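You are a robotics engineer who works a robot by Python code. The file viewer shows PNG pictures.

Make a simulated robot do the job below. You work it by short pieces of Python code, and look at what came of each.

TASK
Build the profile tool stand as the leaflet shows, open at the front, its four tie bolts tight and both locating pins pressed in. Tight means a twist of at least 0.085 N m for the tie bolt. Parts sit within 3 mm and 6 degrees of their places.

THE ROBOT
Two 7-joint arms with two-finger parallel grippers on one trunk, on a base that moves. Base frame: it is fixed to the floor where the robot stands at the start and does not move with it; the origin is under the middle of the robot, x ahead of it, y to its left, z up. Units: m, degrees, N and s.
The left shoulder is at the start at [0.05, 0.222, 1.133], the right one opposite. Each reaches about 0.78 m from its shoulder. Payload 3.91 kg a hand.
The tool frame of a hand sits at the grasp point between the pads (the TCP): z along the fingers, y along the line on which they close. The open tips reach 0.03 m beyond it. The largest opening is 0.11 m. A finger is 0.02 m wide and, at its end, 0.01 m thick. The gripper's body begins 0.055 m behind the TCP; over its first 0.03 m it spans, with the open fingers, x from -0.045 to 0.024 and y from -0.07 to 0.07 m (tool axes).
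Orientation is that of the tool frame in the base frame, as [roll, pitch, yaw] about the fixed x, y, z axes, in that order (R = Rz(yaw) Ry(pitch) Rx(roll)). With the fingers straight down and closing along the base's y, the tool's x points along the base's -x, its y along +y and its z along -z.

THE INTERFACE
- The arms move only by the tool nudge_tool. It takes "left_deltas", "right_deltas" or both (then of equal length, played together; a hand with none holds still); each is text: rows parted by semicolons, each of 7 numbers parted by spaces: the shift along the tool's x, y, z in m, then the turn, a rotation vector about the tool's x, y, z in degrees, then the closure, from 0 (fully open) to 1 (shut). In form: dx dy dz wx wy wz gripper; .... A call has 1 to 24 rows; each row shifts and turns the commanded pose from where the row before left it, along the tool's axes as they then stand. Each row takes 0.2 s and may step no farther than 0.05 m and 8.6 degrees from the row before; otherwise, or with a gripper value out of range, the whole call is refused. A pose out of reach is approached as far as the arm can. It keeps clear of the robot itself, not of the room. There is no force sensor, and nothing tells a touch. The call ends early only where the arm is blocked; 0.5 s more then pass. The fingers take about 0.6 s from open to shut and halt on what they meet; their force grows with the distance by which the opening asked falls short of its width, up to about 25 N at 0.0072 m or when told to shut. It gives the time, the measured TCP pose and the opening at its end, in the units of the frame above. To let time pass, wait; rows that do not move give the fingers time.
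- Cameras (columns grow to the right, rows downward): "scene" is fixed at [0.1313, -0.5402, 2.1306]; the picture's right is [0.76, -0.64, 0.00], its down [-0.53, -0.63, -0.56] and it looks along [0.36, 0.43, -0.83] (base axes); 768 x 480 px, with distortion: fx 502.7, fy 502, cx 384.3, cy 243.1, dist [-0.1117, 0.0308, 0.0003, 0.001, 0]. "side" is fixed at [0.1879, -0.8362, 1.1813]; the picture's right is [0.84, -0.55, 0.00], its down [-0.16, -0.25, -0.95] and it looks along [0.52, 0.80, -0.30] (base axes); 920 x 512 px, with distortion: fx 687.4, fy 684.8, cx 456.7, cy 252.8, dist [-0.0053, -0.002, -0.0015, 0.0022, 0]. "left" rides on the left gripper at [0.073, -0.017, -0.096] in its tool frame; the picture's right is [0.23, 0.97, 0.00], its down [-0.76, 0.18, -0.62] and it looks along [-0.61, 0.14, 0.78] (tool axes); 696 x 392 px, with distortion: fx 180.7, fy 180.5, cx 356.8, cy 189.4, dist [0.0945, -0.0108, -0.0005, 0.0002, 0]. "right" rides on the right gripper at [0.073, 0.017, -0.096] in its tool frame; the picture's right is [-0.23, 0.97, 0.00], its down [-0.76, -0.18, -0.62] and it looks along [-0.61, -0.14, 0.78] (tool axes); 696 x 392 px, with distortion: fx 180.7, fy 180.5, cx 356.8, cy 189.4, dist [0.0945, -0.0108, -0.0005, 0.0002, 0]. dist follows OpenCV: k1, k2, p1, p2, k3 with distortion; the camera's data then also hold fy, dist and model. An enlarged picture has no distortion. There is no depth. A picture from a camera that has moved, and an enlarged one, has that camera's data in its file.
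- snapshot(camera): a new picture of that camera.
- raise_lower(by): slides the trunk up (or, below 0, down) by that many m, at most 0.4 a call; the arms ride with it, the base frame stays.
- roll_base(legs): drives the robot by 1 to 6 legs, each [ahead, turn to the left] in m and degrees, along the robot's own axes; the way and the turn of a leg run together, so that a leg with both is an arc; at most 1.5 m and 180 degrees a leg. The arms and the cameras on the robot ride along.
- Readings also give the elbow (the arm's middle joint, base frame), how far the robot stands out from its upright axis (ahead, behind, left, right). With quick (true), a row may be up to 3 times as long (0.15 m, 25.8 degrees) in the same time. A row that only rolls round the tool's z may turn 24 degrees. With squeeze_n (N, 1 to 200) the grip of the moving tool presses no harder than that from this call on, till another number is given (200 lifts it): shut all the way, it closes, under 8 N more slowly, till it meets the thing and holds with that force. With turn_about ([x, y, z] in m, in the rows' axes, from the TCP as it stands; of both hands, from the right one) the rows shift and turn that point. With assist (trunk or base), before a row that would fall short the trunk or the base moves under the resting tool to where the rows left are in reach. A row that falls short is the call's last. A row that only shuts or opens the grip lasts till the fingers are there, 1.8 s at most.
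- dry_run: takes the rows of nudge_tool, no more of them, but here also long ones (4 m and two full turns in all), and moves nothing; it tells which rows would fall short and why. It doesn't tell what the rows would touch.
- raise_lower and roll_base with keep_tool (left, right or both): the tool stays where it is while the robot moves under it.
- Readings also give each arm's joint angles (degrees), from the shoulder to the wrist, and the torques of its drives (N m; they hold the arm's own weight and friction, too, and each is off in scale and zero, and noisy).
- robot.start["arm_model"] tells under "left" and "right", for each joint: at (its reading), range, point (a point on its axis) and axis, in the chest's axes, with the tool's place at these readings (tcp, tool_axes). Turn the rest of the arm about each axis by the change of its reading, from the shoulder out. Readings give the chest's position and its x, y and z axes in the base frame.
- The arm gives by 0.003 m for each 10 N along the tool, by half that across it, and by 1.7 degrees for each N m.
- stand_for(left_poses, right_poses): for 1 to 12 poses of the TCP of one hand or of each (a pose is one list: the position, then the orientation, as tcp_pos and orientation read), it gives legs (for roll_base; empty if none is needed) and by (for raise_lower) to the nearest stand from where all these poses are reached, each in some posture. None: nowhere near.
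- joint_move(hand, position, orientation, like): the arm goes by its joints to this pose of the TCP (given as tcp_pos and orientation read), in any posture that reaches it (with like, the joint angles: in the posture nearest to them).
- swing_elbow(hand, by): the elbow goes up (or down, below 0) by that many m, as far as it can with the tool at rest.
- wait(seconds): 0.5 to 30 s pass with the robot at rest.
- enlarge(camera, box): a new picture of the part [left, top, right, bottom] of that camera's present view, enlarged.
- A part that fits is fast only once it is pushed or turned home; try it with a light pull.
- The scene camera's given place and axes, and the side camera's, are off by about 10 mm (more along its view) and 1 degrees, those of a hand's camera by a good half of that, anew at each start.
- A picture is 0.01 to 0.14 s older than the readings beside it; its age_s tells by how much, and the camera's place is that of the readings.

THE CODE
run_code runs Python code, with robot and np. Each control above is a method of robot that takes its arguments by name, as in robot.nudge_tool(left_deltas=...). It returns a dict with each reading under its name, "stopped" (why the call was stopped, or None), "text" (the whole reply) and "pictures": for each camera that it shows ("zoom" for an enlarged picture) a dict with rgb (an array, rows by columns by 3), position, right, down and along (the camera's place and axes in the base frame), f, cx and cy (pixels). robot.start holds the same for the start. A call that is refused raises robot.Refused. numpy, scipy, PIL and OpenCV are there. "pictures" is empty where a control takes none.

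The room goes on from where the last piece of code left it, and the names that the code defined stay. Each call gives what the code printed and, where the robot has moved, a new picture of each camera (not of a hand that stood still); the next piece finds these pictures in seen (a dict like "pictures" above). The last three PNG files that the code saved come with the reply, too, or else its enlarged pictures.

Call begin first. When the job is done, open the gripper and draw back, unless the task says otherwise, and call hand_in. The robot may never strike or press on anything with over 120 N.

Request:
begin()

```text
The code runs in /workdir/runs/start0.
clock: 0.0
left_tcp_pos: [0.4083, 0.2257, 1.1119]
left_orientation: [-180.0, 0.0, 180.0]
left_width: 0.1099
left_joint angles: [101.5, 49.5, -71.9, 103.1, -75.6, 114.0, -122.1]
left_joint torques: [10.22, -0.96, 5.2, -0.46, -0.12, -0.03, 0.03]
left_elbow: [0.2524, 0.4334, 1.1811]
right_tcp_pos: [0.3916, -0.1883, 1.1012]
right_orientation: [179.9, 0.0, 179.9]
right_width: 0.1097
right_joint angles: [95.9, 44.6, -66.1, 107.7, 103.6, -115.2, 67.1]
right_joint torques: [15.25, -0.43, 3.9, -1.58, 0.08, 0.04, 0.01]
right_elbow: [0.2738, -0.4201, 1.1634]
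trunk travel left (down, up): [-0.375, 0.107]
robot x, y, heading: [-0.0019, -0.0037, 0.1]
stands out: [0.454, 0.293, 0.505, 0.488]
chest position: [-0.0002, 0.0012, 1.132]
chest axes: [[1.0, 0.0, 0.0], [0.0, 1.0, 0.0], [0.0, 0.0, 1.0]]
at 0 s; pictures: scene, right, left, side
```

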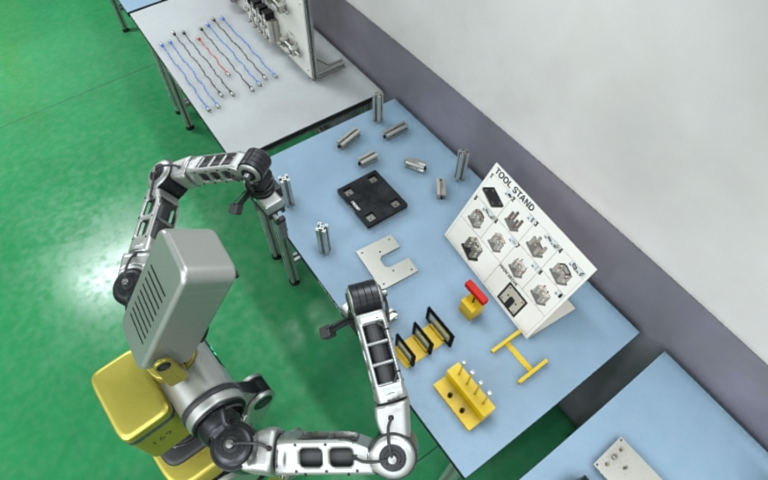

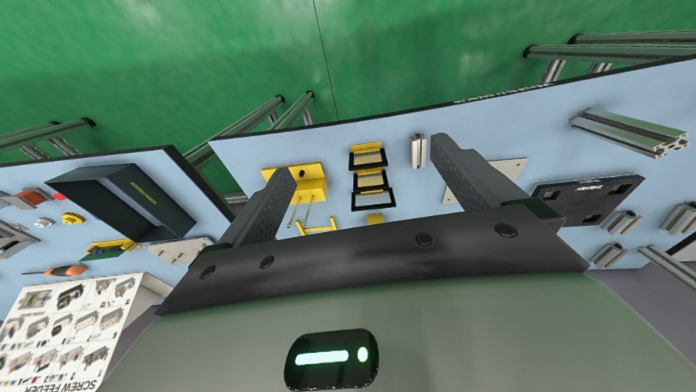

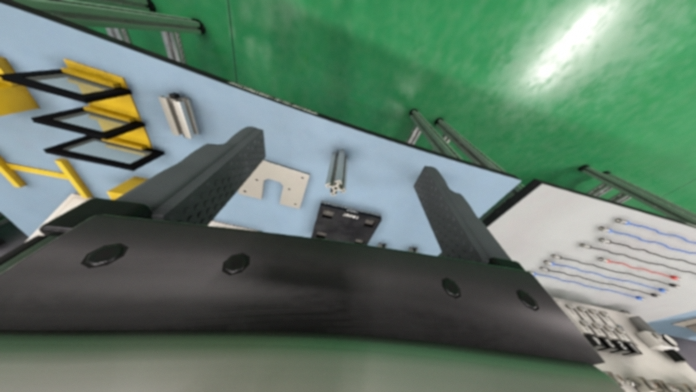

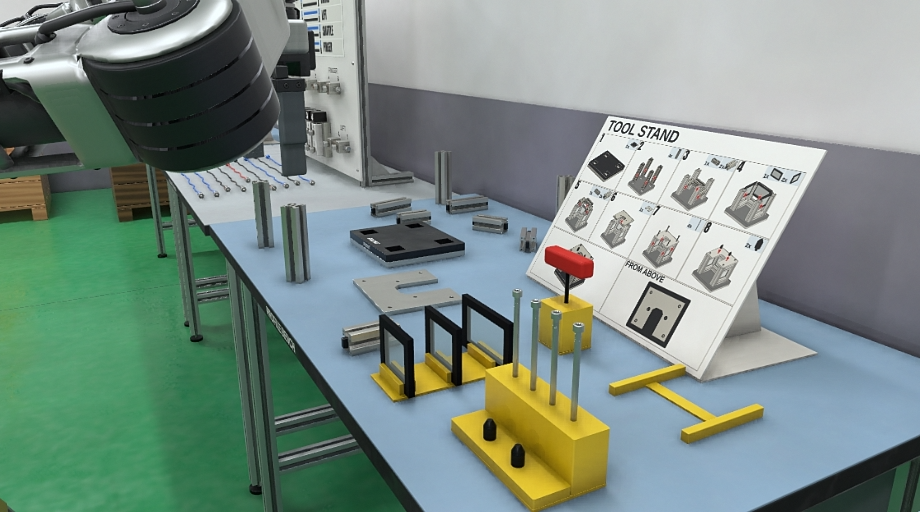

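```python
from PIL import Image
import cv2
def save(p,name): Image.fromarray(p['rgb'] if isinstance(p,dict) else p).save(name)
r=robot.enlarge(camera='side',box=[520,105,840,385]); save(r['pictures']['zoom'],'a.png'); print(r['text']); print(r['pictures']['zoom']['rgb'].shape)
r=robot.enlarge(camera='scene',box=[435,155,605,345]); save(r['pictures']['zoom'],'b.png')
print(robot.start.keys()); print(robot.start['arm_model'])
```

```text
1.82 times; it has an f, cx and cy of its own
(511, 920, 3)
dict_keys(['stopped', 'text', 'clock', 'left_tcp_pos', 'left_orientation', 'left_width', 'left_joint angles', 'left_joint torques', 'left_elbow', 'right_tcp_pos', 'right_orientation', 'right_width', 'right_joint angles', 'right_joint torques', 'right_elbow', 'trunk travel left (down, up)', 'robot x, y, heading', 'stands out', 'chest position', 'chest axes', 'pictures', 'arm_model'])
{'left': {'at': [101.48, 49.55, -71.87, 103.13, -75.56, 114.03, -122.09], 'range': [[-66.0, 170.0], [-23.0, 147.0], [-147.0, 147.0], [2.0, 144.0], [-164.0, 164.0], [-115.0, 115.0], [-172.0, 172.0]], 'point': [[0.05, 0.1578, 0.0], [0.05, 0.2222, 0.0], [0.1068, 0.2902, 0.0115], [0.2522, 0.4364, 0.0474], [0.3122, 0.3771, 0.0895], [0.4073, 0.2257, 0.1694], [0.4073, 0.2256, 0.1144]], 'axis': [[0.0, -1.0, 0.0], [-0.199, 0.0, 0.98], [-0.6359, -0.7609, -0.1291], [0.4211, -0.2019, -0.8843], [-0.4855, 0.7733, -0.4077], [0.8469, 0.5317, 0.0], [-0.0002, 0.0004, 1.0]], 'slides': [False, False, False, False, False, False, False], 'tcp': [0.4074, 0.2256, -0.0206], 'tool_axes': [[-1.0, -0.0006, -0.0002], [-0.0006, 1.0, -0.0004], [0.0002, -0.0004, -1.0]]}, 'right': {'at': [95.93, 44.62, -66.06, 107.67, 103.61, -115.17, 67.09], 'range': [[-66.0, 170.0], [-23.0, 147.0], [-147.0, 147.0], [2.0, 144.0], [-164.0, 164.0], [-115.0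, 115.0], [-172.0, 172.0]], 'point': [[0.05, -0.1578, 0.0], [0.05, -0.2222, 0.0], [0.1132, -0.285, 0.0066], [0.2726, -0.4183, 0.0313], [0.3223, -0.3509, 0.0747], [0.3916, -0.1878, 0.1581], [0.3916, -0.1878, 0.1031]], 'axis': [[0.0, -1.0, 0.0], [0.1033, 0.0, -0.9947], [0.7079, -0.7025, 0.0735], [-0.3779, -0.2888, 0.8796], [0.3536, 0.833, 0.4255], [0.9206, -0.3906, -0.0002], [-0.0001, 0.0003, -1.0]], 'slides': [False, False, False, False, False, False, False], 'tcp': [0.3915, -0.1877, -0.0319], 'tool_axes': [[-1.0, 0.0014, 0.0001], [0.0014, 1.0, 0.0003], [-0.0001, 0.0003, -1.0]]}}
at 0 s; pictures: a.png, b.png
```

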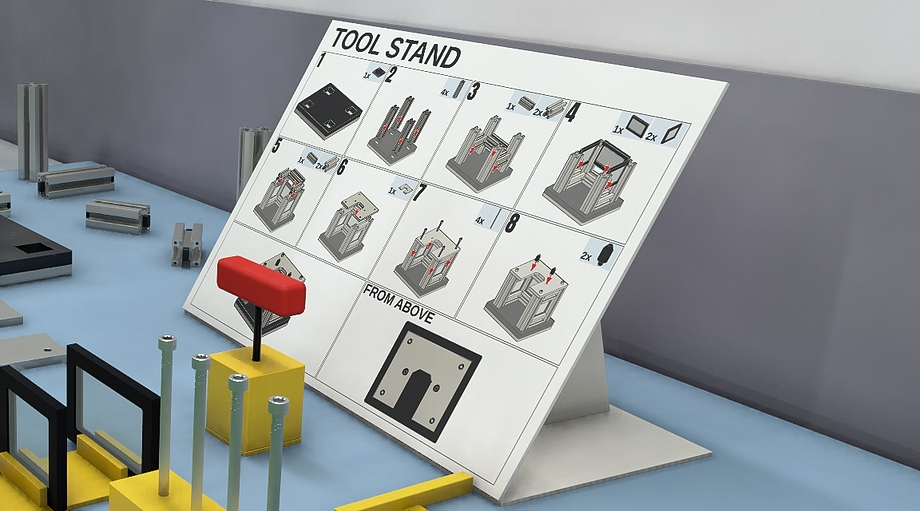

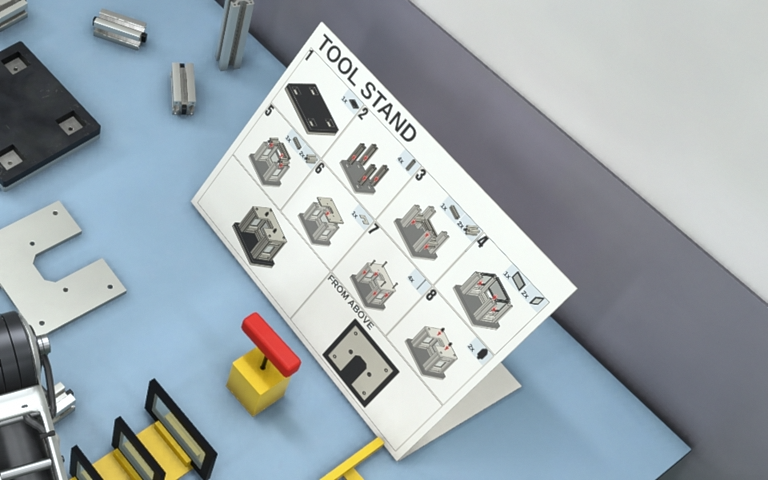

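```python
def zoom(cam,box,name):
    r=robot.enlarge(camera=cam,box=list(box)); p=r['pictures']['zoom']; save(p,name); return p
zoom('side',[575,130,695,210],'a.png')
zoom('side',[665,140,810,235],'b.png')
zoom('side',[550,175,670,255],'c.png')
```

```text
at 0 s; pictures: a.png, b.png, c.png
```

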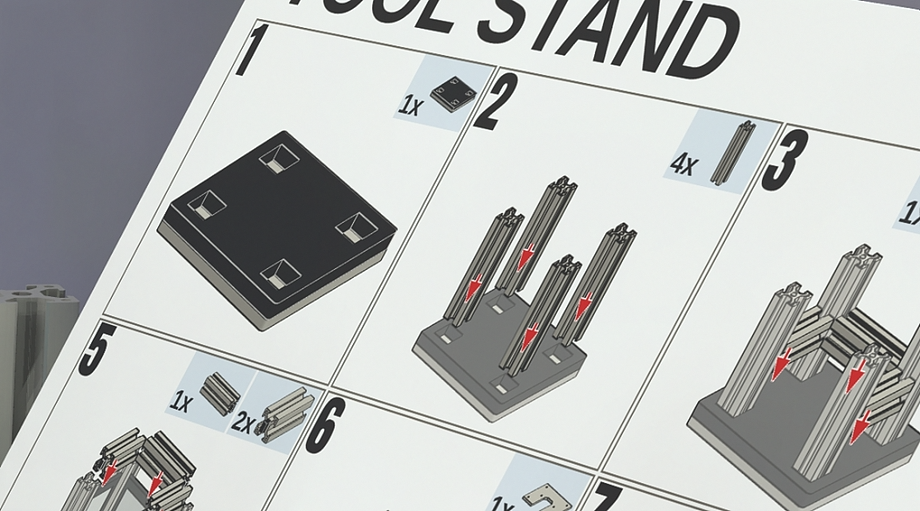

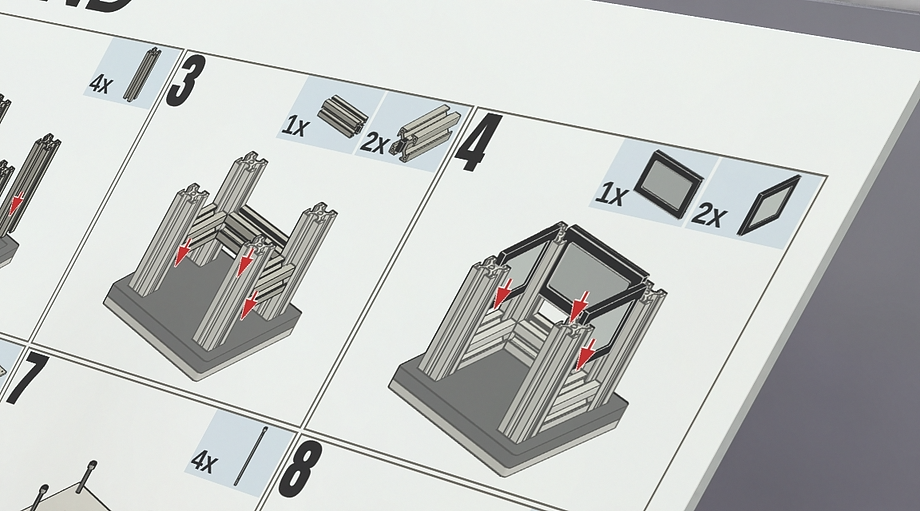

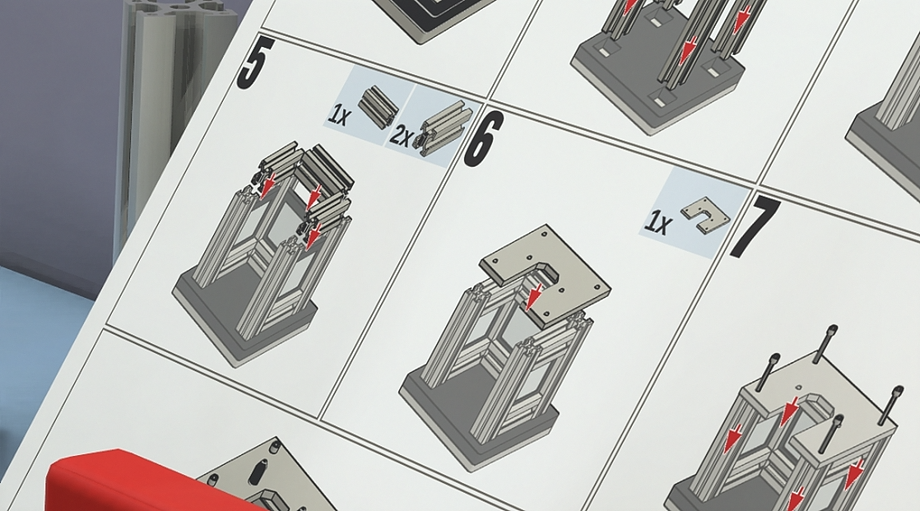

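```python
zoom('side',[630,200,775,300],'a.png')
zoom('side',[605,255,715,355],'b.png')
zoom('scene',[445,215,515,275],'c.png')
```

```text
at 0 s; pictures: a.png, b.png, c.png
```

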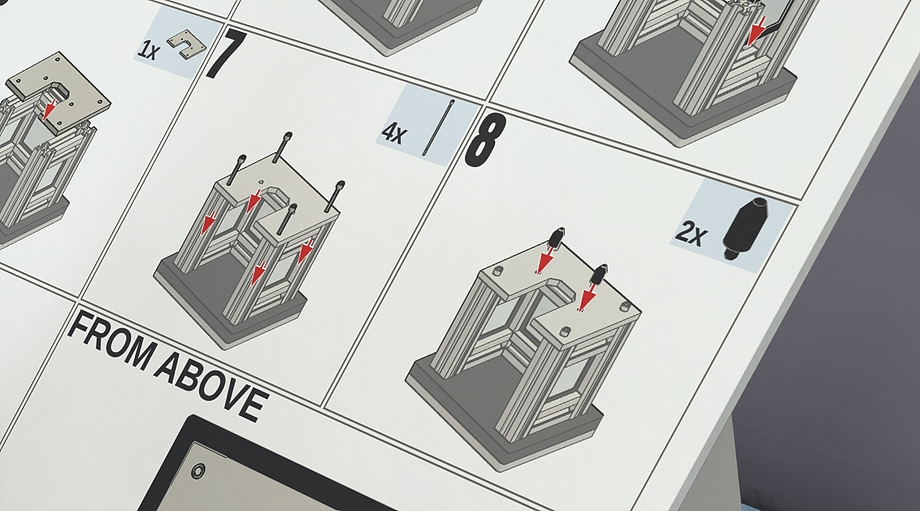

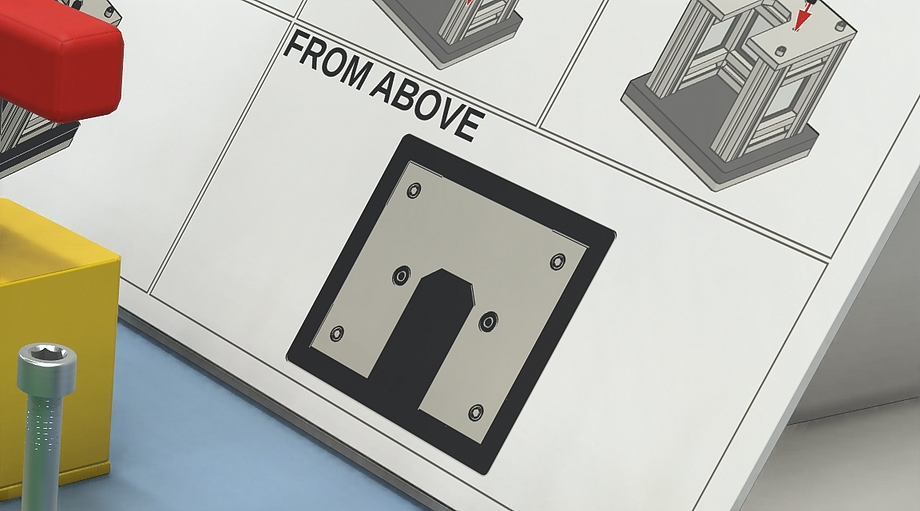

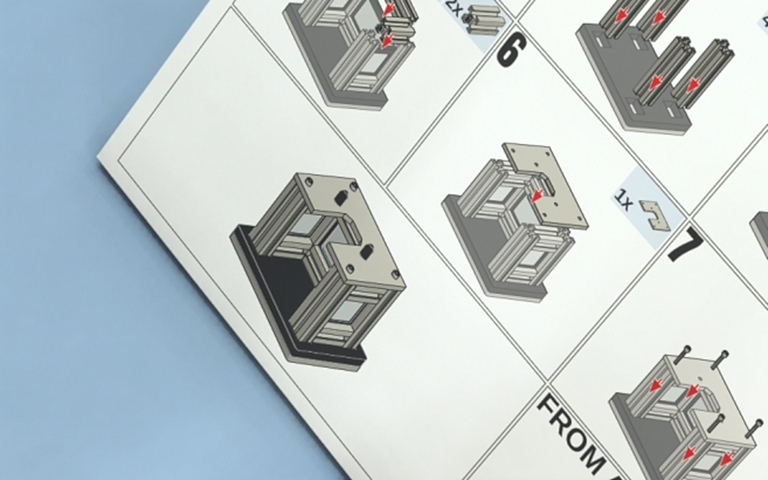

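```python
zoom('scene',[270,85,480,260],'a.png')
zoom('side',[240,140,580,320],'b.png')
zoom('side',[330,240,780,510],'c.png')
```

```text
at 0 s; pictures: a.png, b.png, c.png
```

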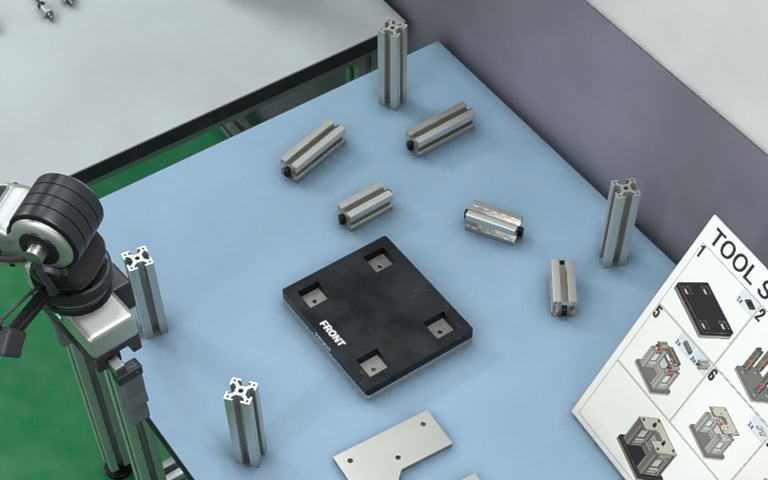

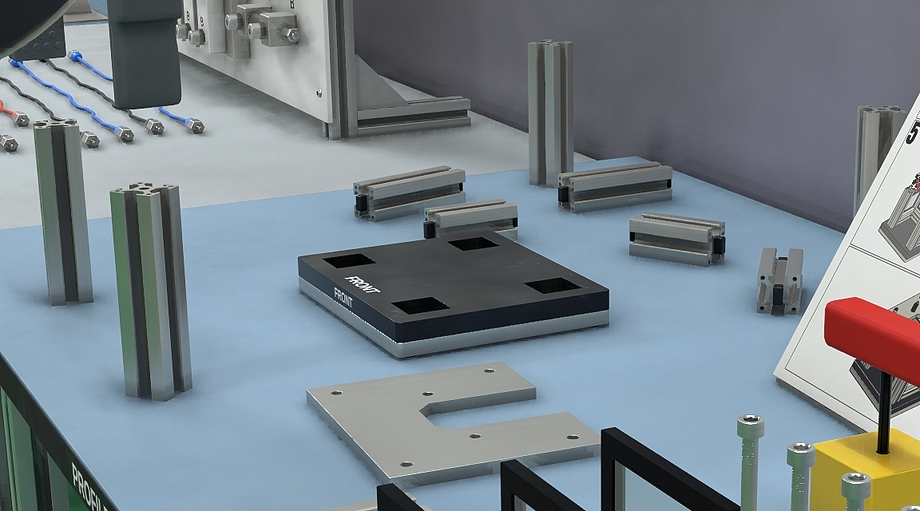

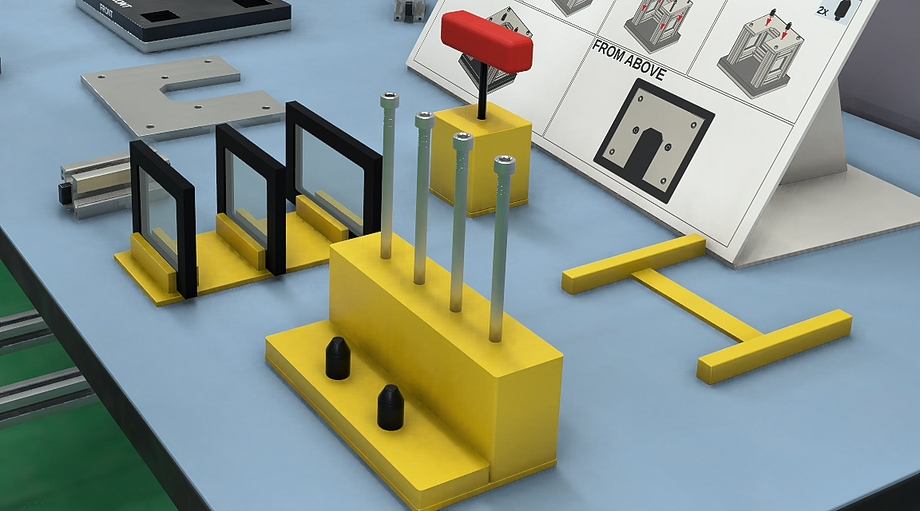

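```python
zoom('side',[340,205,490,290],'a.png')
zoom('side',[420,180,570,265],'b.png')
zoom('side',[325,265,480,365],'c.png')
```

```text
at 0 s; pictures: a.png, b.png, c.png
```

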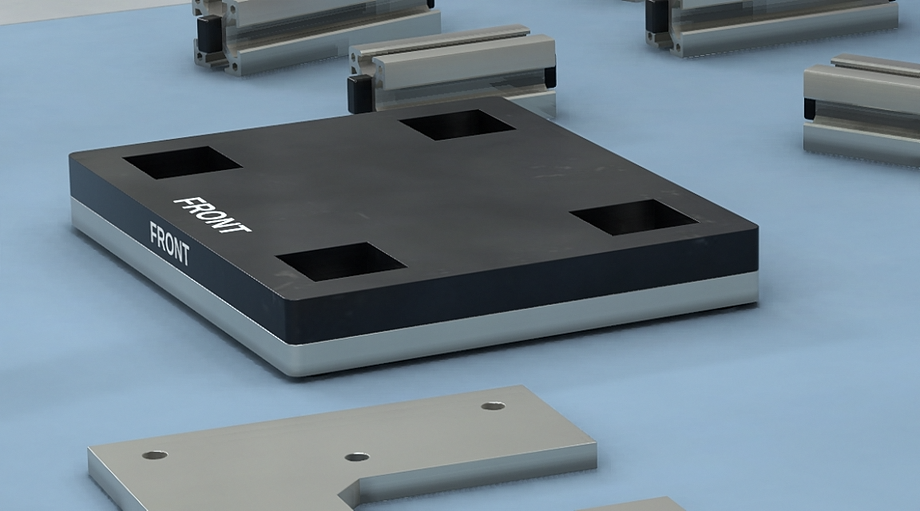

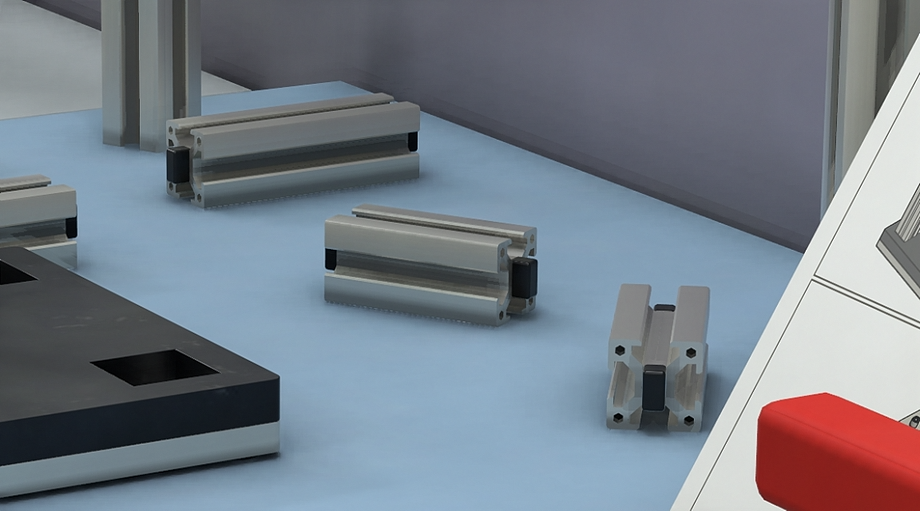

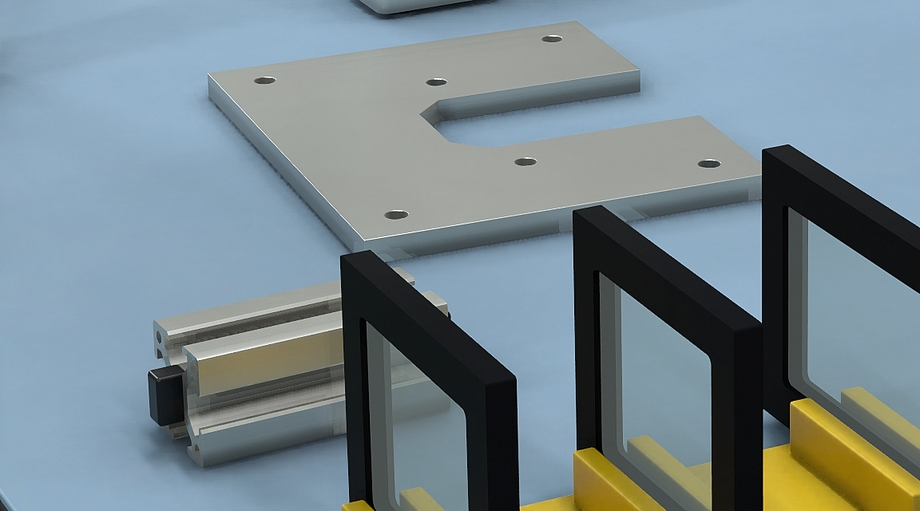

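```python
zoom('scene',[320,160,430,235],'a.png')
zoom('scene',[325,85,475,205],'b.png')
zoom('scene',[340,225,560,440],'c.png')
```

```text
at 0 s; pictures: a.png, b.png, c.png
```

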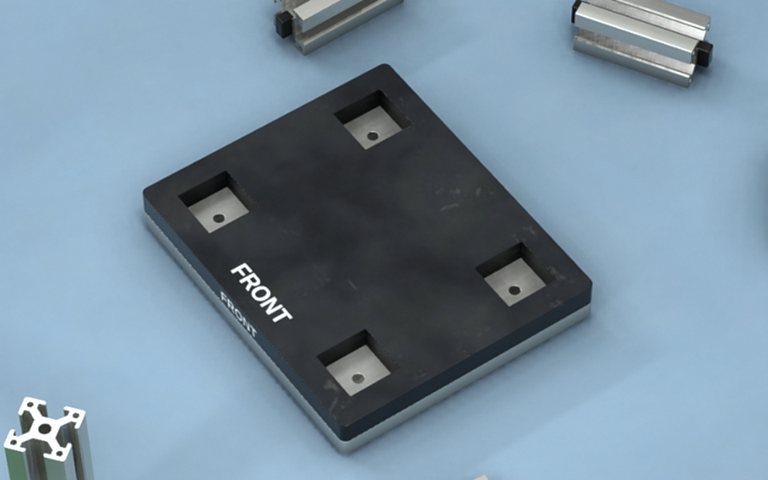

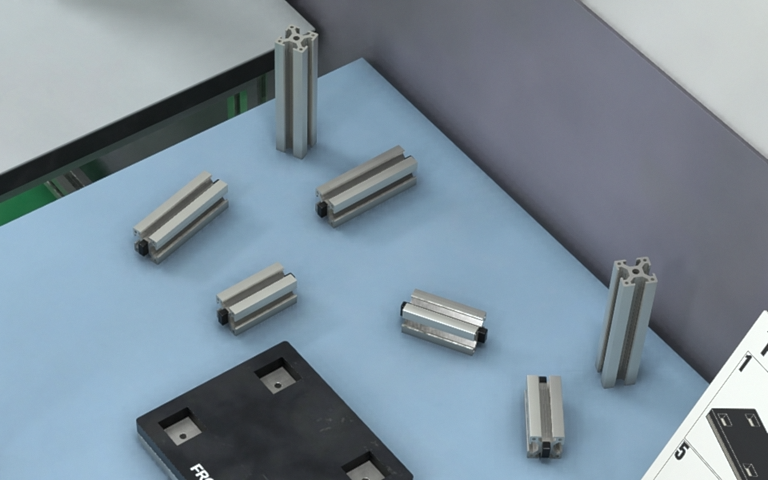

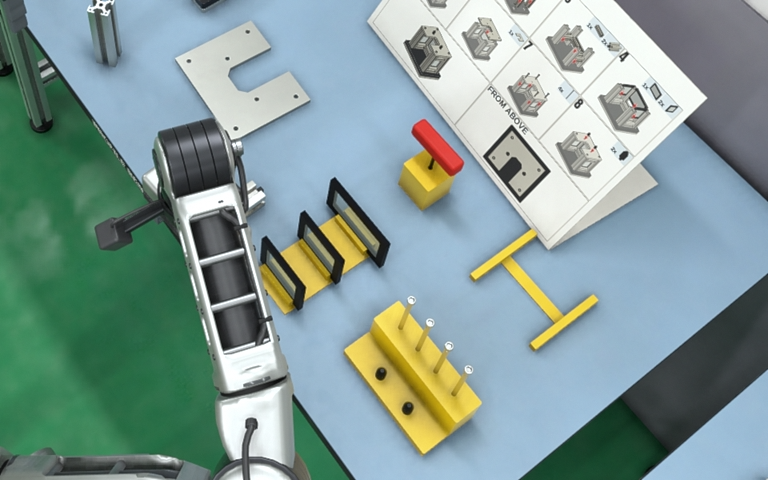

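```python
from scipy.spatial.transform import Rotation as Rot
from scipy.optimize import least_squares
np.set_printoptions(precision=4,suppress=True,linewidth=160)
for k,p in robot.start['pictures'].items():
    print(k,{a:(b if a!='rgb' else b.shape) for a,b in p.items()})
p=zoom('scene',[320,160,430,235],'a.png')
print({a:(b if a!='rgb' else b.shape) for a,b in p.items()})
import os; print(os.listdir('.'))
```

```text
scene {'position': array([ 0.1313, -0.5402,  2.1306]), 'right': array([ 0.7644, -0.6448,  0.    ]), 'down': array([-0.5336, -0.6326, -0.5613]), 'along': array([ 0.3619,  0.429 , -0.8276]), 'f': 502.7, 'cx': 384.3, 'cy': 243.1, 'fy': 502.0, 'dist': array([-0.1117,  0.0308,  0.0003,  0.001 ,  0.    ]), 'model': 'radial', 'age_s': 0.1, 'rgb': (480, 768, 3)}
right {'position': array([ 0.3186, -0.171 ,  1.1959]), 'right': array([0.2281, 0.9736, 0.0005]), 'down': array([ 0.7614, -0.1786,  0.623 ]), 'along': array([ 0.6067, -0.1418, -0.7822]), 'f': 180.7, 'cx': 356.8, 'cy': 189.4, 'fy': 180.5, 'dist': array([ 0.0945, -0.0108, -0.0005,  0.0002,  0.    ]), 'model': 'radial', 'age_s': 0.121, 'rgb': (392, 696, 3)}
left {'position': array([0.3337, 0.2075, 1.2076]), 'right': array([-0.2267,  0.9739, -0.0004]), 'down': array([0.7622, 0.1777, 0.6225]), 'along': array([ 0.6064,  0.1408, -0.7826]), 'f': 180.7, 'cx': 356.8, 'cy': 189.4, 'fy': 180.5, 'dist': array([ 0.0945, -0.0108, -0.0005,  0.0002,  0.    ]), 'model': 'radial', 'age_s': 0.116, 'rgb': (392, 696, 3)}
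side {'position': array([ 0.1879, -0.8362,  1.1813]), 'right': array([ 0.8365, -0.548 ,  0.    ]), 'down': array([-0.1628, -0.2485, -0.9549]), 'along': array([ 0.5232,  0.7987, -0.2971]), 'f': 687.4, 'cx': 456.7, 'cy': 252.8, 'fy': 684.8, 'dist': array([-0.0053, -0.002 , -0.0015,  0.0022,  0.    ]), 'model': 'radial', 'age_s': 0.11, 'rgb': (512, 920, 3)}
{'position': array([ 0.1313, -0.5402,  2.1306]), 'right': array([ 0.7644, -0.6448,  0.    ]), 'down': array([-0.5336, -0.6326, -0.5613]), 'along': array([ 0.3619,  0.429 , -0.8276]), 'f': 3196.0, 'cx': 443.8, 'cy': 531.7, 'age_s': 0.1, 'rgb': (480, 768, 3)}
['now.json', '.link', '.new', 'a.png', '.mark', 'c.png', '.shown', 'printed.txt', 'pics', 'b.png']
at 0 s; pictures: a.png
```

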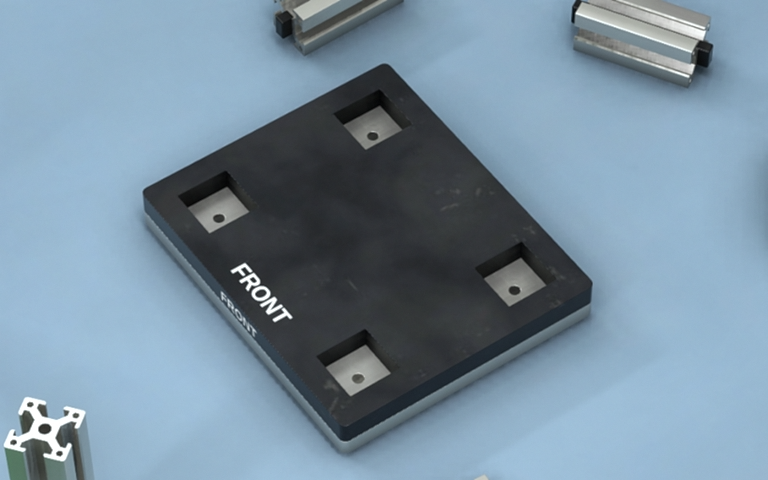

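```python
PIC={}
def zoom(cam,box,name=None,key=None):
    r=robot.enlarge(camera=cam,box=[int(round(b)) for b in box]); p=r['pictures']['zoom']; p['cam']=cam
    if name: save(p,name)
    if key: PIC[key]=p
    return p
def camR(p): return np.array([p['right'],p['down'],p['along']]).T
def Kmat(p): return np.array([[p['f'],0,p['cx']],[0,p.get('fy',p['f']),p['cy']],[0,0,1.]])
def normpt(p,uv):
    uv=np.array(uv,float).reshape(-1,1,2)
    d=p.get('dist',np.zeros(5))
    n=cv2.undistortPointsIter(uv,Kmat(p),np.array(d,float),None,None,(3,50,1e-10)).reshape(-1,2)
    return n
def ray0(p,uv):
    n=normpt(p,uv)[0]; d=camR(p)@np.array([n[0],n[1],1]); return np.array(p['position']),d/np.linalg.norm(d)
def tri_rays(rays):
    A=np.zeros((3,3));b=np.zeros(3)
    for o,d in rays:
        M=np.eye(3)-np.outer(d,d);A+=M;b+=M@o
    X=np.linalg.solve(A,b)
    return X,[np.linalg.norm((np.eye(3)-np.outer(d,d))@(X-o)) for o,d in rays]
S=robot.start['pictures']
pts={'postA top':((322,224),(293,206)),'postB top':((284,177),(261,182)),'postC top':((377,93),(443,151)),'base corner near':((368,228),(389,253)),
'base corner right':((407,203),(465,243)),'base corner left':((337,189),(350,231)),'bolt1':((463.5,362),(517,291)),'bolt4':((489.5,392),(579,325)),'plate corner':((356.5,251),(354,280))}
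for k,(a,b) in pts.items():
    print(k,tri_rays([ray0(S['scene'],a),ray0(S['side'],b)]))
```

```text
postA top (array([0.5715, 0.2652, 0.9111]), [np.float64(0.005679841010907126), np.float64(0.005679841010907302)])
postB top (array([0.5906, 0.4992, 0.9107]), [np.float64(0.007348653256402846), np.float64(0.007348653256403064)])
postC top (array([1.089 , 0.6213, 0.9131]), [np.float64(0.010813740228972218), np.float64(0.010813740228972262)])
base corner near (array([0.7177, 0.2173, 0.8137]), [np.float64(0.013225011728344054), np.float64(0.01322501172834402)])
base corner right (array([0.8848, 0.218 , 0.8057]), [np.float64(0.01079706520538766), np.float64(0.010797065205387804)])
base corner left (array([0.7408, 0.4227, 0.8044]), [np.float64(0.008829871749662196), np.float64(0.008829871749662445)])
bolt1 (array([ 0.5805, -0.3281,  0.9403]), [np.float64(0.009967735400656859), np.float64(0.009967735400656933)])
bolt4 (array([ 0.574 , -0.4242,  0.94  ]), [np.float64(0.009932833014310844), np.float64(0.009932833014310877)])
plate corner (array([0.6393, 0.1878, 0.7871]), [np.float64(0.008376166332255214), np.float64(0.008376166332255198)])
at 0 s; pictures: none, as the robot has not moved
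```

```python
zoom('scene',[60,200,480,480],'a.png')
zoom('side',[130,200,560,512],'b.png')
zoom('right',[150,20,696,250],'c.png')
print(robot.stand_for(left_poses=[[1.089,0.62,0.89,180,0,180]]))
print(robot.stand_for(left_poses=[[0.86,0.26,0.92,180,0,180],[0.86,0.38,0.92,180,0,180],[0.74,0.26,0.92,180,0,180]]))
```

```text
{'stopped': None, 'text': 'legs: None\nby: None', 'legs': None, 'by': None, 'pictures': {}}
{'stopped': None, 'text': 'legs: [[0.0, 14.0], [0.3092, 0.0], [0.0, -29.0]]\nby: 0.0', 'legs': [[0.0, 14.0], [0.3092, 0.0], [0.0, -29.0]], 'by': 0.0, 'pictures': {}}
at 0 s; pictures: scene, side, a.png, b.png, c.png
```

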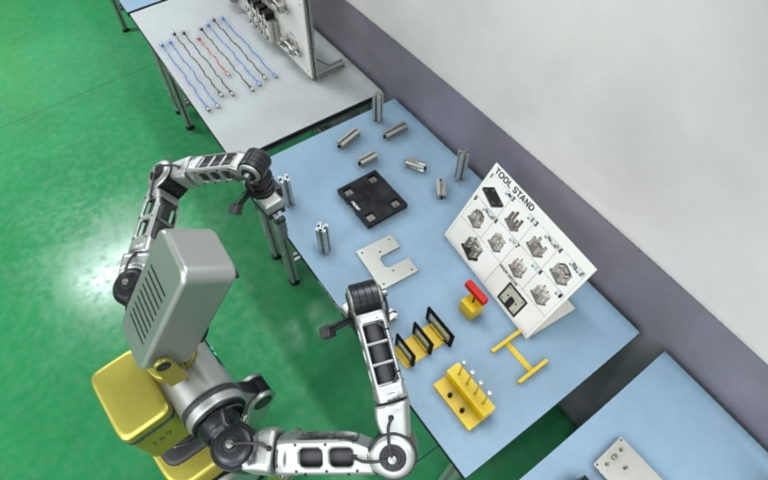

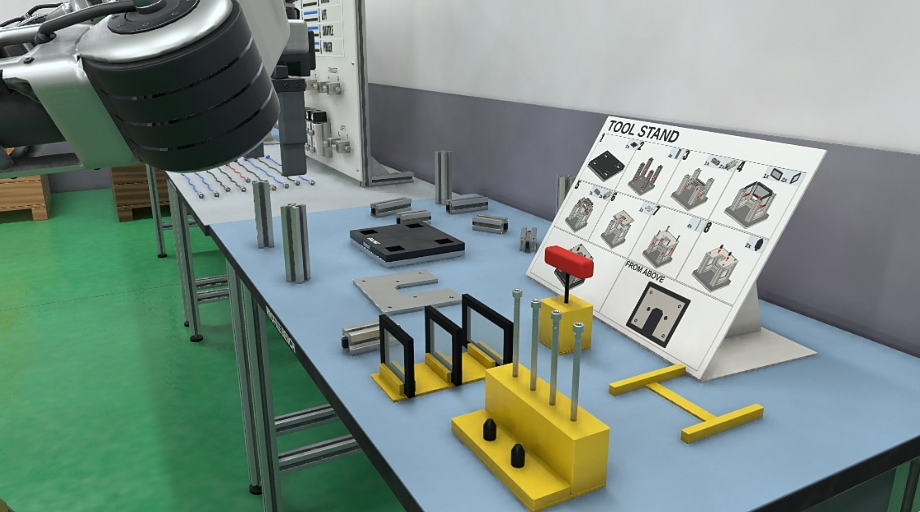

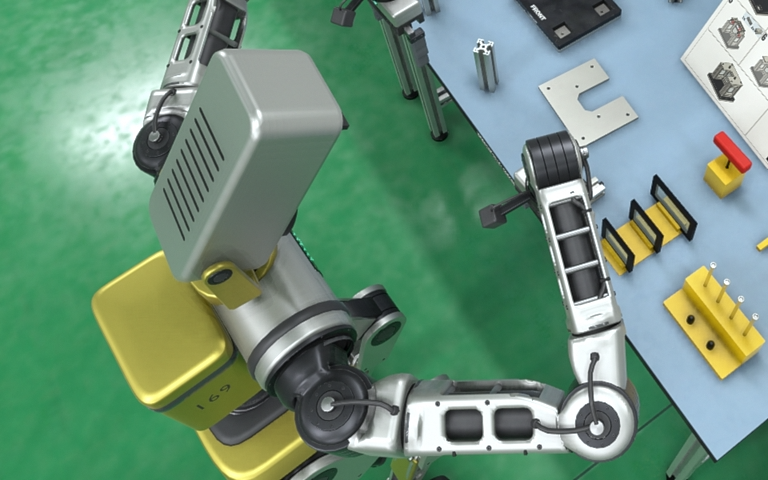

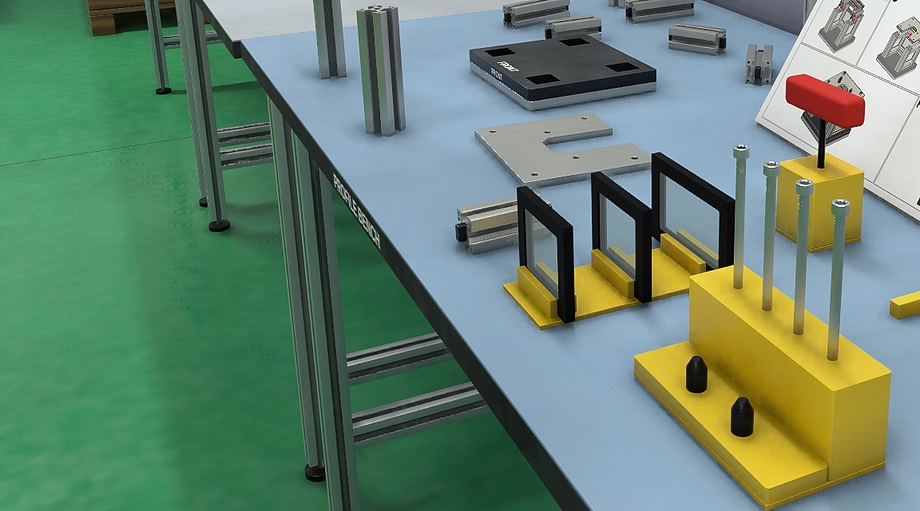

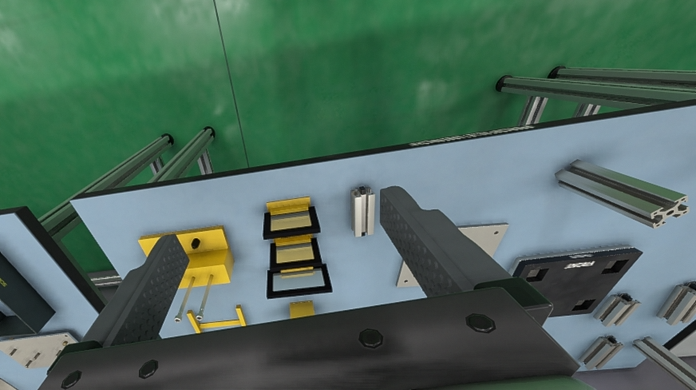

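```python
def onplane0(p,uv,z):
    o,d=ray0(p,uv); return o+d*(z-o[2])/d[2]
for uv in [(465,477),(268,160),(395,99),(640,332)]: print(onplane0(S['scene'],uv,0.78))
ST={'r':robot.start}
def upd(r):
    if 'left_tcp_pos' in r: ST['r']=r
    return r
def pose(h,r=None):
    r=r or ST['r']; return np.array(r[h+'_tcp_pos']),Rot.from_euler('xyz',r[h+'_orientation'],degrees=True)
r=upd(robot.roll_base(legs=[[0.15,0]])); print(r['text'])
```

```text
[ 0.4178 -0.5151  0.78  ]
[0.6328 0.7214 0.78  ]
[1.2137 0.6755 0.78  ]
[ 1.0973 -0.5758  0.78  ]
clock: 1.6
left_tcp_pos: [0.5553, 0.2258, 1.113]
left_orientation: [-180.0, 0.0, -179.9]
left_width: 0.1099
left_joint angles: [101.5, 49.5, -71.9, 103.1, -75.6, 114.0, -122.1]
left_joint torques: [10.5, -1.03, 5.36, -0.08, -0.09, -0.06, 0.02]
left_elbow: [0.4023, 0.4382, 1.1794]
right_tcp_pos: [0.5423, -0.187, 1.101]
right_orientation: [179.9, 0.0, -180.0]
right_width: 0.1097
right_joint angles: [95.9, 44.6, -66.1, 107.7, 103.6, -115.2, 67.1]
right_joint torques: [15.55, -0.09, 3.88, -1.56, 0.05, 0.03, 0.0]
right_elbow: [0.4214, -0.4186, 1.1641]
trunk travel left (down, up): [-0.375, 0.107]
robot x, y, heading: [0.1471, -0.0016, 0.2]
stands out: [0.455, 0.293, 0.505, 0.488]
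chest position: [0.1502, 0.0009, 1.1334]
chest axes: [[1.0, 0.0015, -0.0003], [-0.0015, 1.0, 0.0], [0.0003, 0.0, 1.0]]
at 2 s; pictures: scene, right, left, side
```

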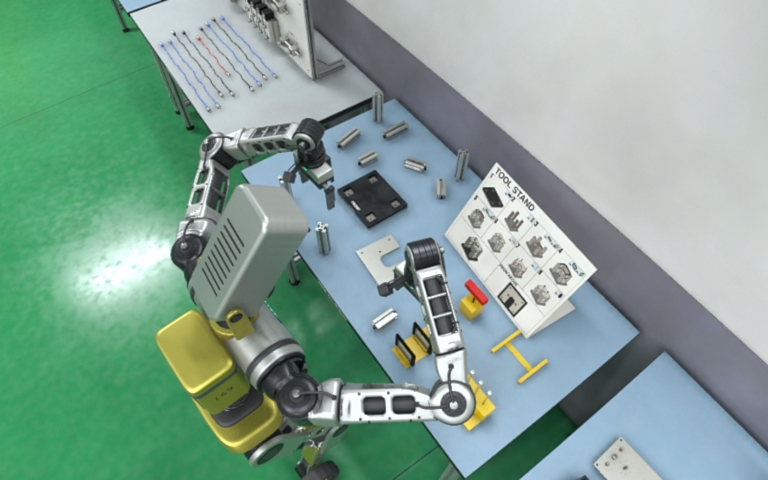

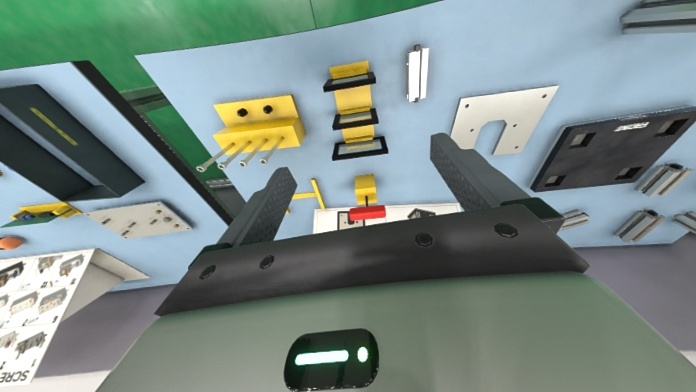

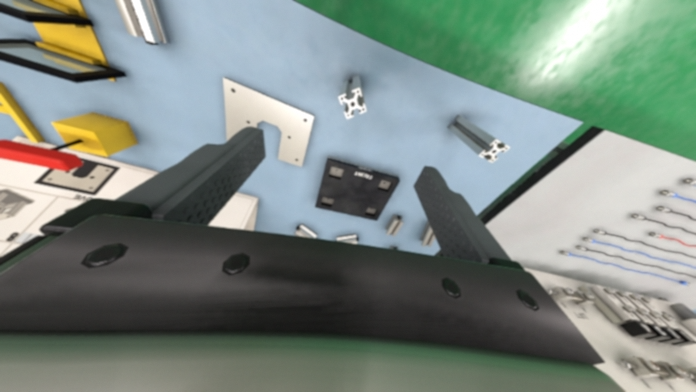

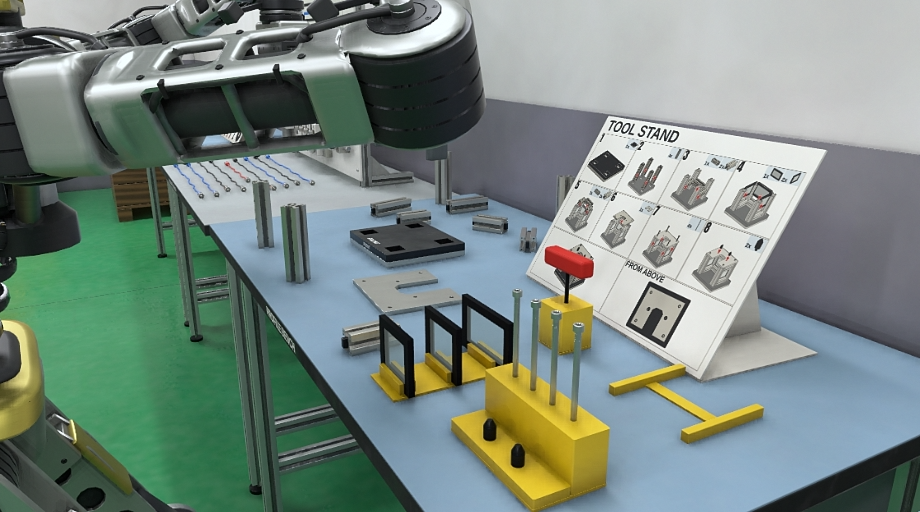

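```python
sc=seen['scene']
print('corner',onplane0(sc,(241,172),0.78))
print('wheel',onplane0(sc,(322,470),0.12), onplane0(sc,(338,470),0.1))
print('leg foot',onplane0(S['scene'],(294,281),0.02),onplane0(S['scene'],(276,255),0.02))
print('right leg',onplane0(S['right'],(310,96),0.02),onplane0(S['right'],(281,101),0.02))
print('left leg',onplane0(S['right'],(529,52),0.02),onplane0(S['right'],(574,41),0.02))
zoom('scene',[150,330,420,480],'a.png')
```

```text
corner [0.525  0.7357 0.78  ]
wheel [ 0.1637 -0.137   0.12  ] [ 0.2111 -0.1718  0.1   ]
leg foot [0.5763 0.6663 0.02  ] [0.5919 0.8493 0.02  ]
right leg [ 0.4974 -0.4899  0.02  ] [ 0.487  -0.6644  0.02  ]
left leg [0.5883 0.6286 0.02  ] [0.5999 0.8048 0.02  ]
at 2 s; pictures: a.png
```

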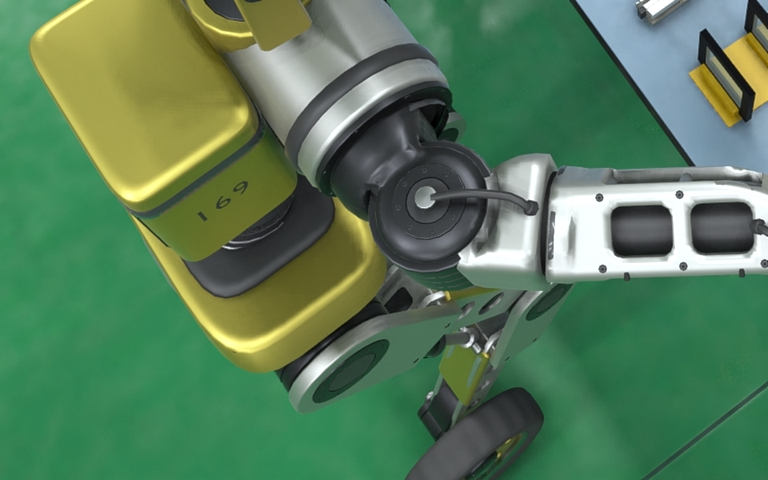

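```python
import time
r=upd(robot.roll_base(legs=[[0,90],[0.21,0],[0,-95],[0.12,0]])); print(r['text'])
```

```text
clock: 12.2
left_tcp_pos: [0.6952, 0.3859, 1.1123]
left_orientation: [-180.0, 0.1, 174.7]
left_width: 0.1099
left_joint angles: [101.4, 49.5, -71.8, 103.2, -75.6, 114.0, -122.0]
left_joint torques: [10.33, -0.86, 5.33, -0.17, -0.09, -0.03, 0.02]
left_elbow: [0.5584, 0.6125, 1.1796]
right_tcp_pos: [0.6411, -0.0228, 1.1002]
right_orientation: [-180.0, 0.0, 174.6]
right_width: 0.1097
right_joint angles: [95.9, 44.5, -66.0, 107.7, 103.6, -115.2, 67.2]
right_joint torques: [15.52, -0.09, 3.93, -1.5, 0.06, 0.06, 0.01]
right_elbow: [0.5004, -0.2421, 1.1641]
trunk travel left (down, up): [-0.375, 0.107]
robot x, y, heading: [0.2679, 0.1958, -5.3]
stands out: [0.455, 0.293, 0.505, 0.488]
chest position: [0.2684, 0.1987, 1.1323]
chest axes: [[0.9957, -0.0922, -0.0004], [0.0922, 0.9957, 0.0], [0.0004, 0.0, 1.0]]
at 12 s; pictures: scene, right, left, side
```

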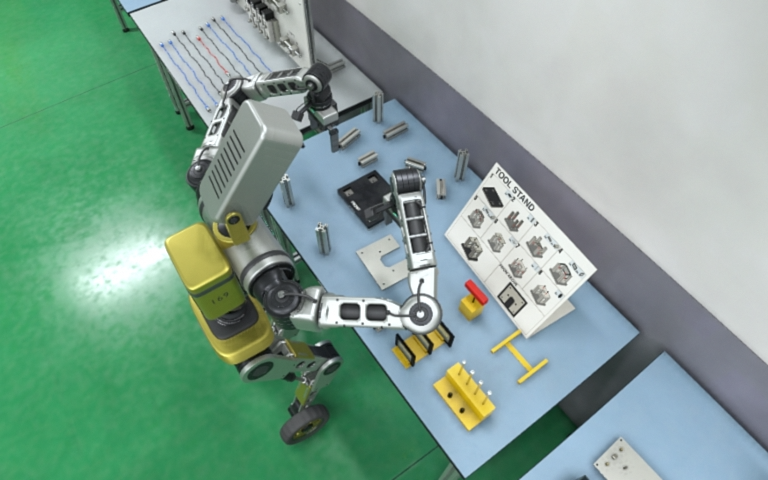

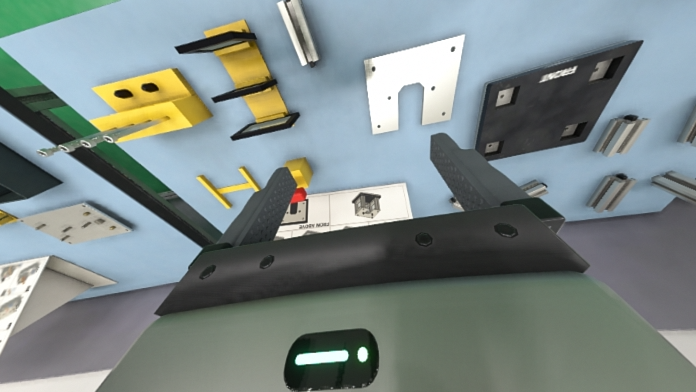

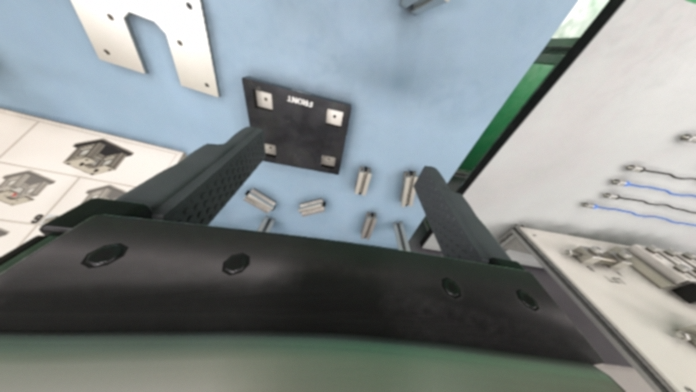

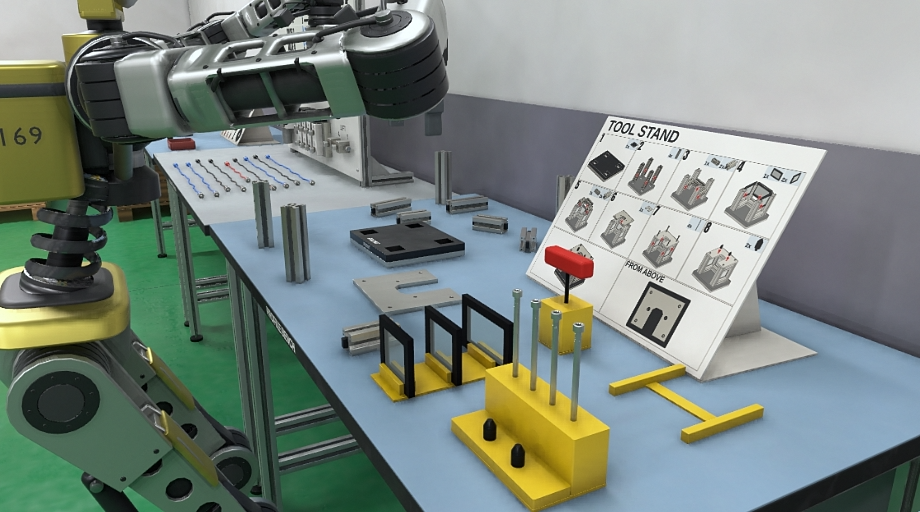

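```python
TC={};GR={'left':0.0,'right':0.0}
def sync(h=None):
    for k in ([h] if h else ['left','right']): TC[k]=pose(k)
sync()
def Rdown(yaw=0,tilt=0,side=0):
    # yaw: direction the hand 'faces' (camera behind); tilt: fingers swing towards the facing direction
    return Rot.from_euler('z',yaw,degrees=True)*Rot.from_euler('y',-tilt,degrees=True)*Rot.from_euler('x',side,degrees=True)*Rot.from_euler('xyz',[180,0,180],degrees=True)
def mkrows(T0,T1,g0,g1,step,ang,nmin=1):
    p0,R0=T0;p1,R1=T1
    rv=(R0.inv()*R1).as_rotvec()
    pure=np.linalg.norm(rv[:2])<1e-6 and np.linalg.norm(p1-p0)<1e-7
    n=max(nmin,int(np.ceil(np.linalg.norm(p1-p0)/step-1e-9)),int(np.ceil(np.degrees(np.linalg.norm(rv))/ang-1e-9)))
    rows=[]
    for i in range(n):
        Ri=R0*Rot.from_rotvec(rv*i/n)
        d=Ri.inv().apply((p1-p0)/n)
        rows.append(list(d)+list(np.degrees(rv/n))+[g1])
    return rows
def rtxt(rows): return '; '.join(' '.join('%.6f'%v for v in r) for r in rows)
def applyrows(T,rows):
    p,R=T
    for r in rows:
        p=p+R.apply(r[:3]); R=R*Rot.from_rotvec(np.radians(r[3:6]))
    return p,R
def report(h):
    p,R=pose(h);pc,Rc=TC[h]
    print('%s cmd %s meas-cmd mm %s deg %s w %.4f'%(h,np.round(pc,4),np.round((p-pc)*1000,1),np.round(np.degrees((R*Rc.inv()).as_rotvec()),1),ST['r'][h+'_width']))
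class Short(Exception): pass
def sendrows(h,rows,quiet=False,**kw):
    for i in range(0,len(rows),24):
        ch=rows[i:i+24]
        r=upd(robot.nudge_tool(**{h+'_deltas':rtxt(ch)},**kw))
        TC[h]=applyrows(TC[h],ch); GR[h]=ch[-1][6]
        if r['stopped']:
            print('STOPPED',r['stopped']); report(h); sync(h); raise Short(r['stopped'])
    if not quiet: report(h)
    return r
def path(h,wps,g=None,step=0.03,ang=7):
    T=TC[h];rows=[];g=GR[h] if g is None else g
    for p,R in wps:
        T1=(np.array(p,float) if p is not None else T[0],R if R is not None else T[1])
        rows+=mkrows(T,T1,g,g,step,ang);T=T1
    return rows
def goto(h,p=None,R=None,g=None,step=0.03,ang=7,quiet=False,**kw):
    return sendrows(h,path(h,[(p,R)],g,step,ang),quiet,**kw)
def shift(h,d,**kw): return goto(h,TC[h][0]+np.array(d),**kw)
def dry(h,wps):
    T=TC[h];rows=[]
    for p,R in wps:
        T1=(np.array(p,float) if p is not None else T[0],R if R is not None else T[1])
        rows+=mkrows(T,T1,0,GR[h],0.15,40);T=T1
    return robot.dry_run(**{h+'_deltas':rtxt(rows)})['text']
def joints(h): return np.array(ST['r'][h+'_joint angles'])
print(Rdown().as_matrix(),Rdown(0,30).as_matrix())
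print(dry('right',[([0.55,-0.22,1.10],Rdown(-5))]))
r=goto('right',[0.55,-0.22,1.10],Rdown(-5)); print(r['text'])
```

```text
[[-1.  0.  0.]
 [ 0.  1.  0.]
 [ 0.  0. -1.]] [[-0.866  0.     0.5  ]
 [ 0.     1.     0.   ]
 [-0.5    0.    -0.866]]
every row is in reach
right cmd [ 0.55 -0.22  1.1 ] meas-cmd mm [1.1 0.1 1. ] deg [ 0.2 -0.   0.2] w 0.1097
clock: 14.2
left_tcp_pos: [0.6957, 0.3863, 1.114]
left_orientation: [-180.0, 0.1, 174.7]
left_width: 0.1099
left_joint angles: [100.2, 49.8, -71.4, 103.9, -76.3, 113.7, -121.9]
left_joint torques: [9.07, -0.51, 4.72, 0.08, -0.12, -0.07, 0.03]
left_elbow: [0.5627, 0.6095, 1.1851]
right_tcp_pos: [0.5511, -0.2199, 1.101]
right_orientation: [179.8, 0.0, 175.2]
right_width: 0.1097
right_joint angles: [119.0, 84.6, -89.4, 114.1, 105.7, -115.3, 32.6]
right_joint torques: [6.98, -2.56, 3.65, -1.42, 0.01, 0.03, -0.02]
right_elbow: [0.3173, -0.325, 1.1652]
right joints allow a turn about the tool's z of: [140.0, -200.0]
trunk travel left (down, up): [-0.375, 0.107]
robot x, y, heading: [0.2697, 0.1965, -5.3]
stands out: [0.455, 0.293, 0.506, 0.577]
chest position: [0.2698, 0.1989, 1.1393]
chest axes: [[0.9957, -0.0921, -0.0005], [0.0921, 0.9957, -0.0001], [0.0005, 0.0, 1.0]]
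at 14 s; pictures: scene, right, side
```

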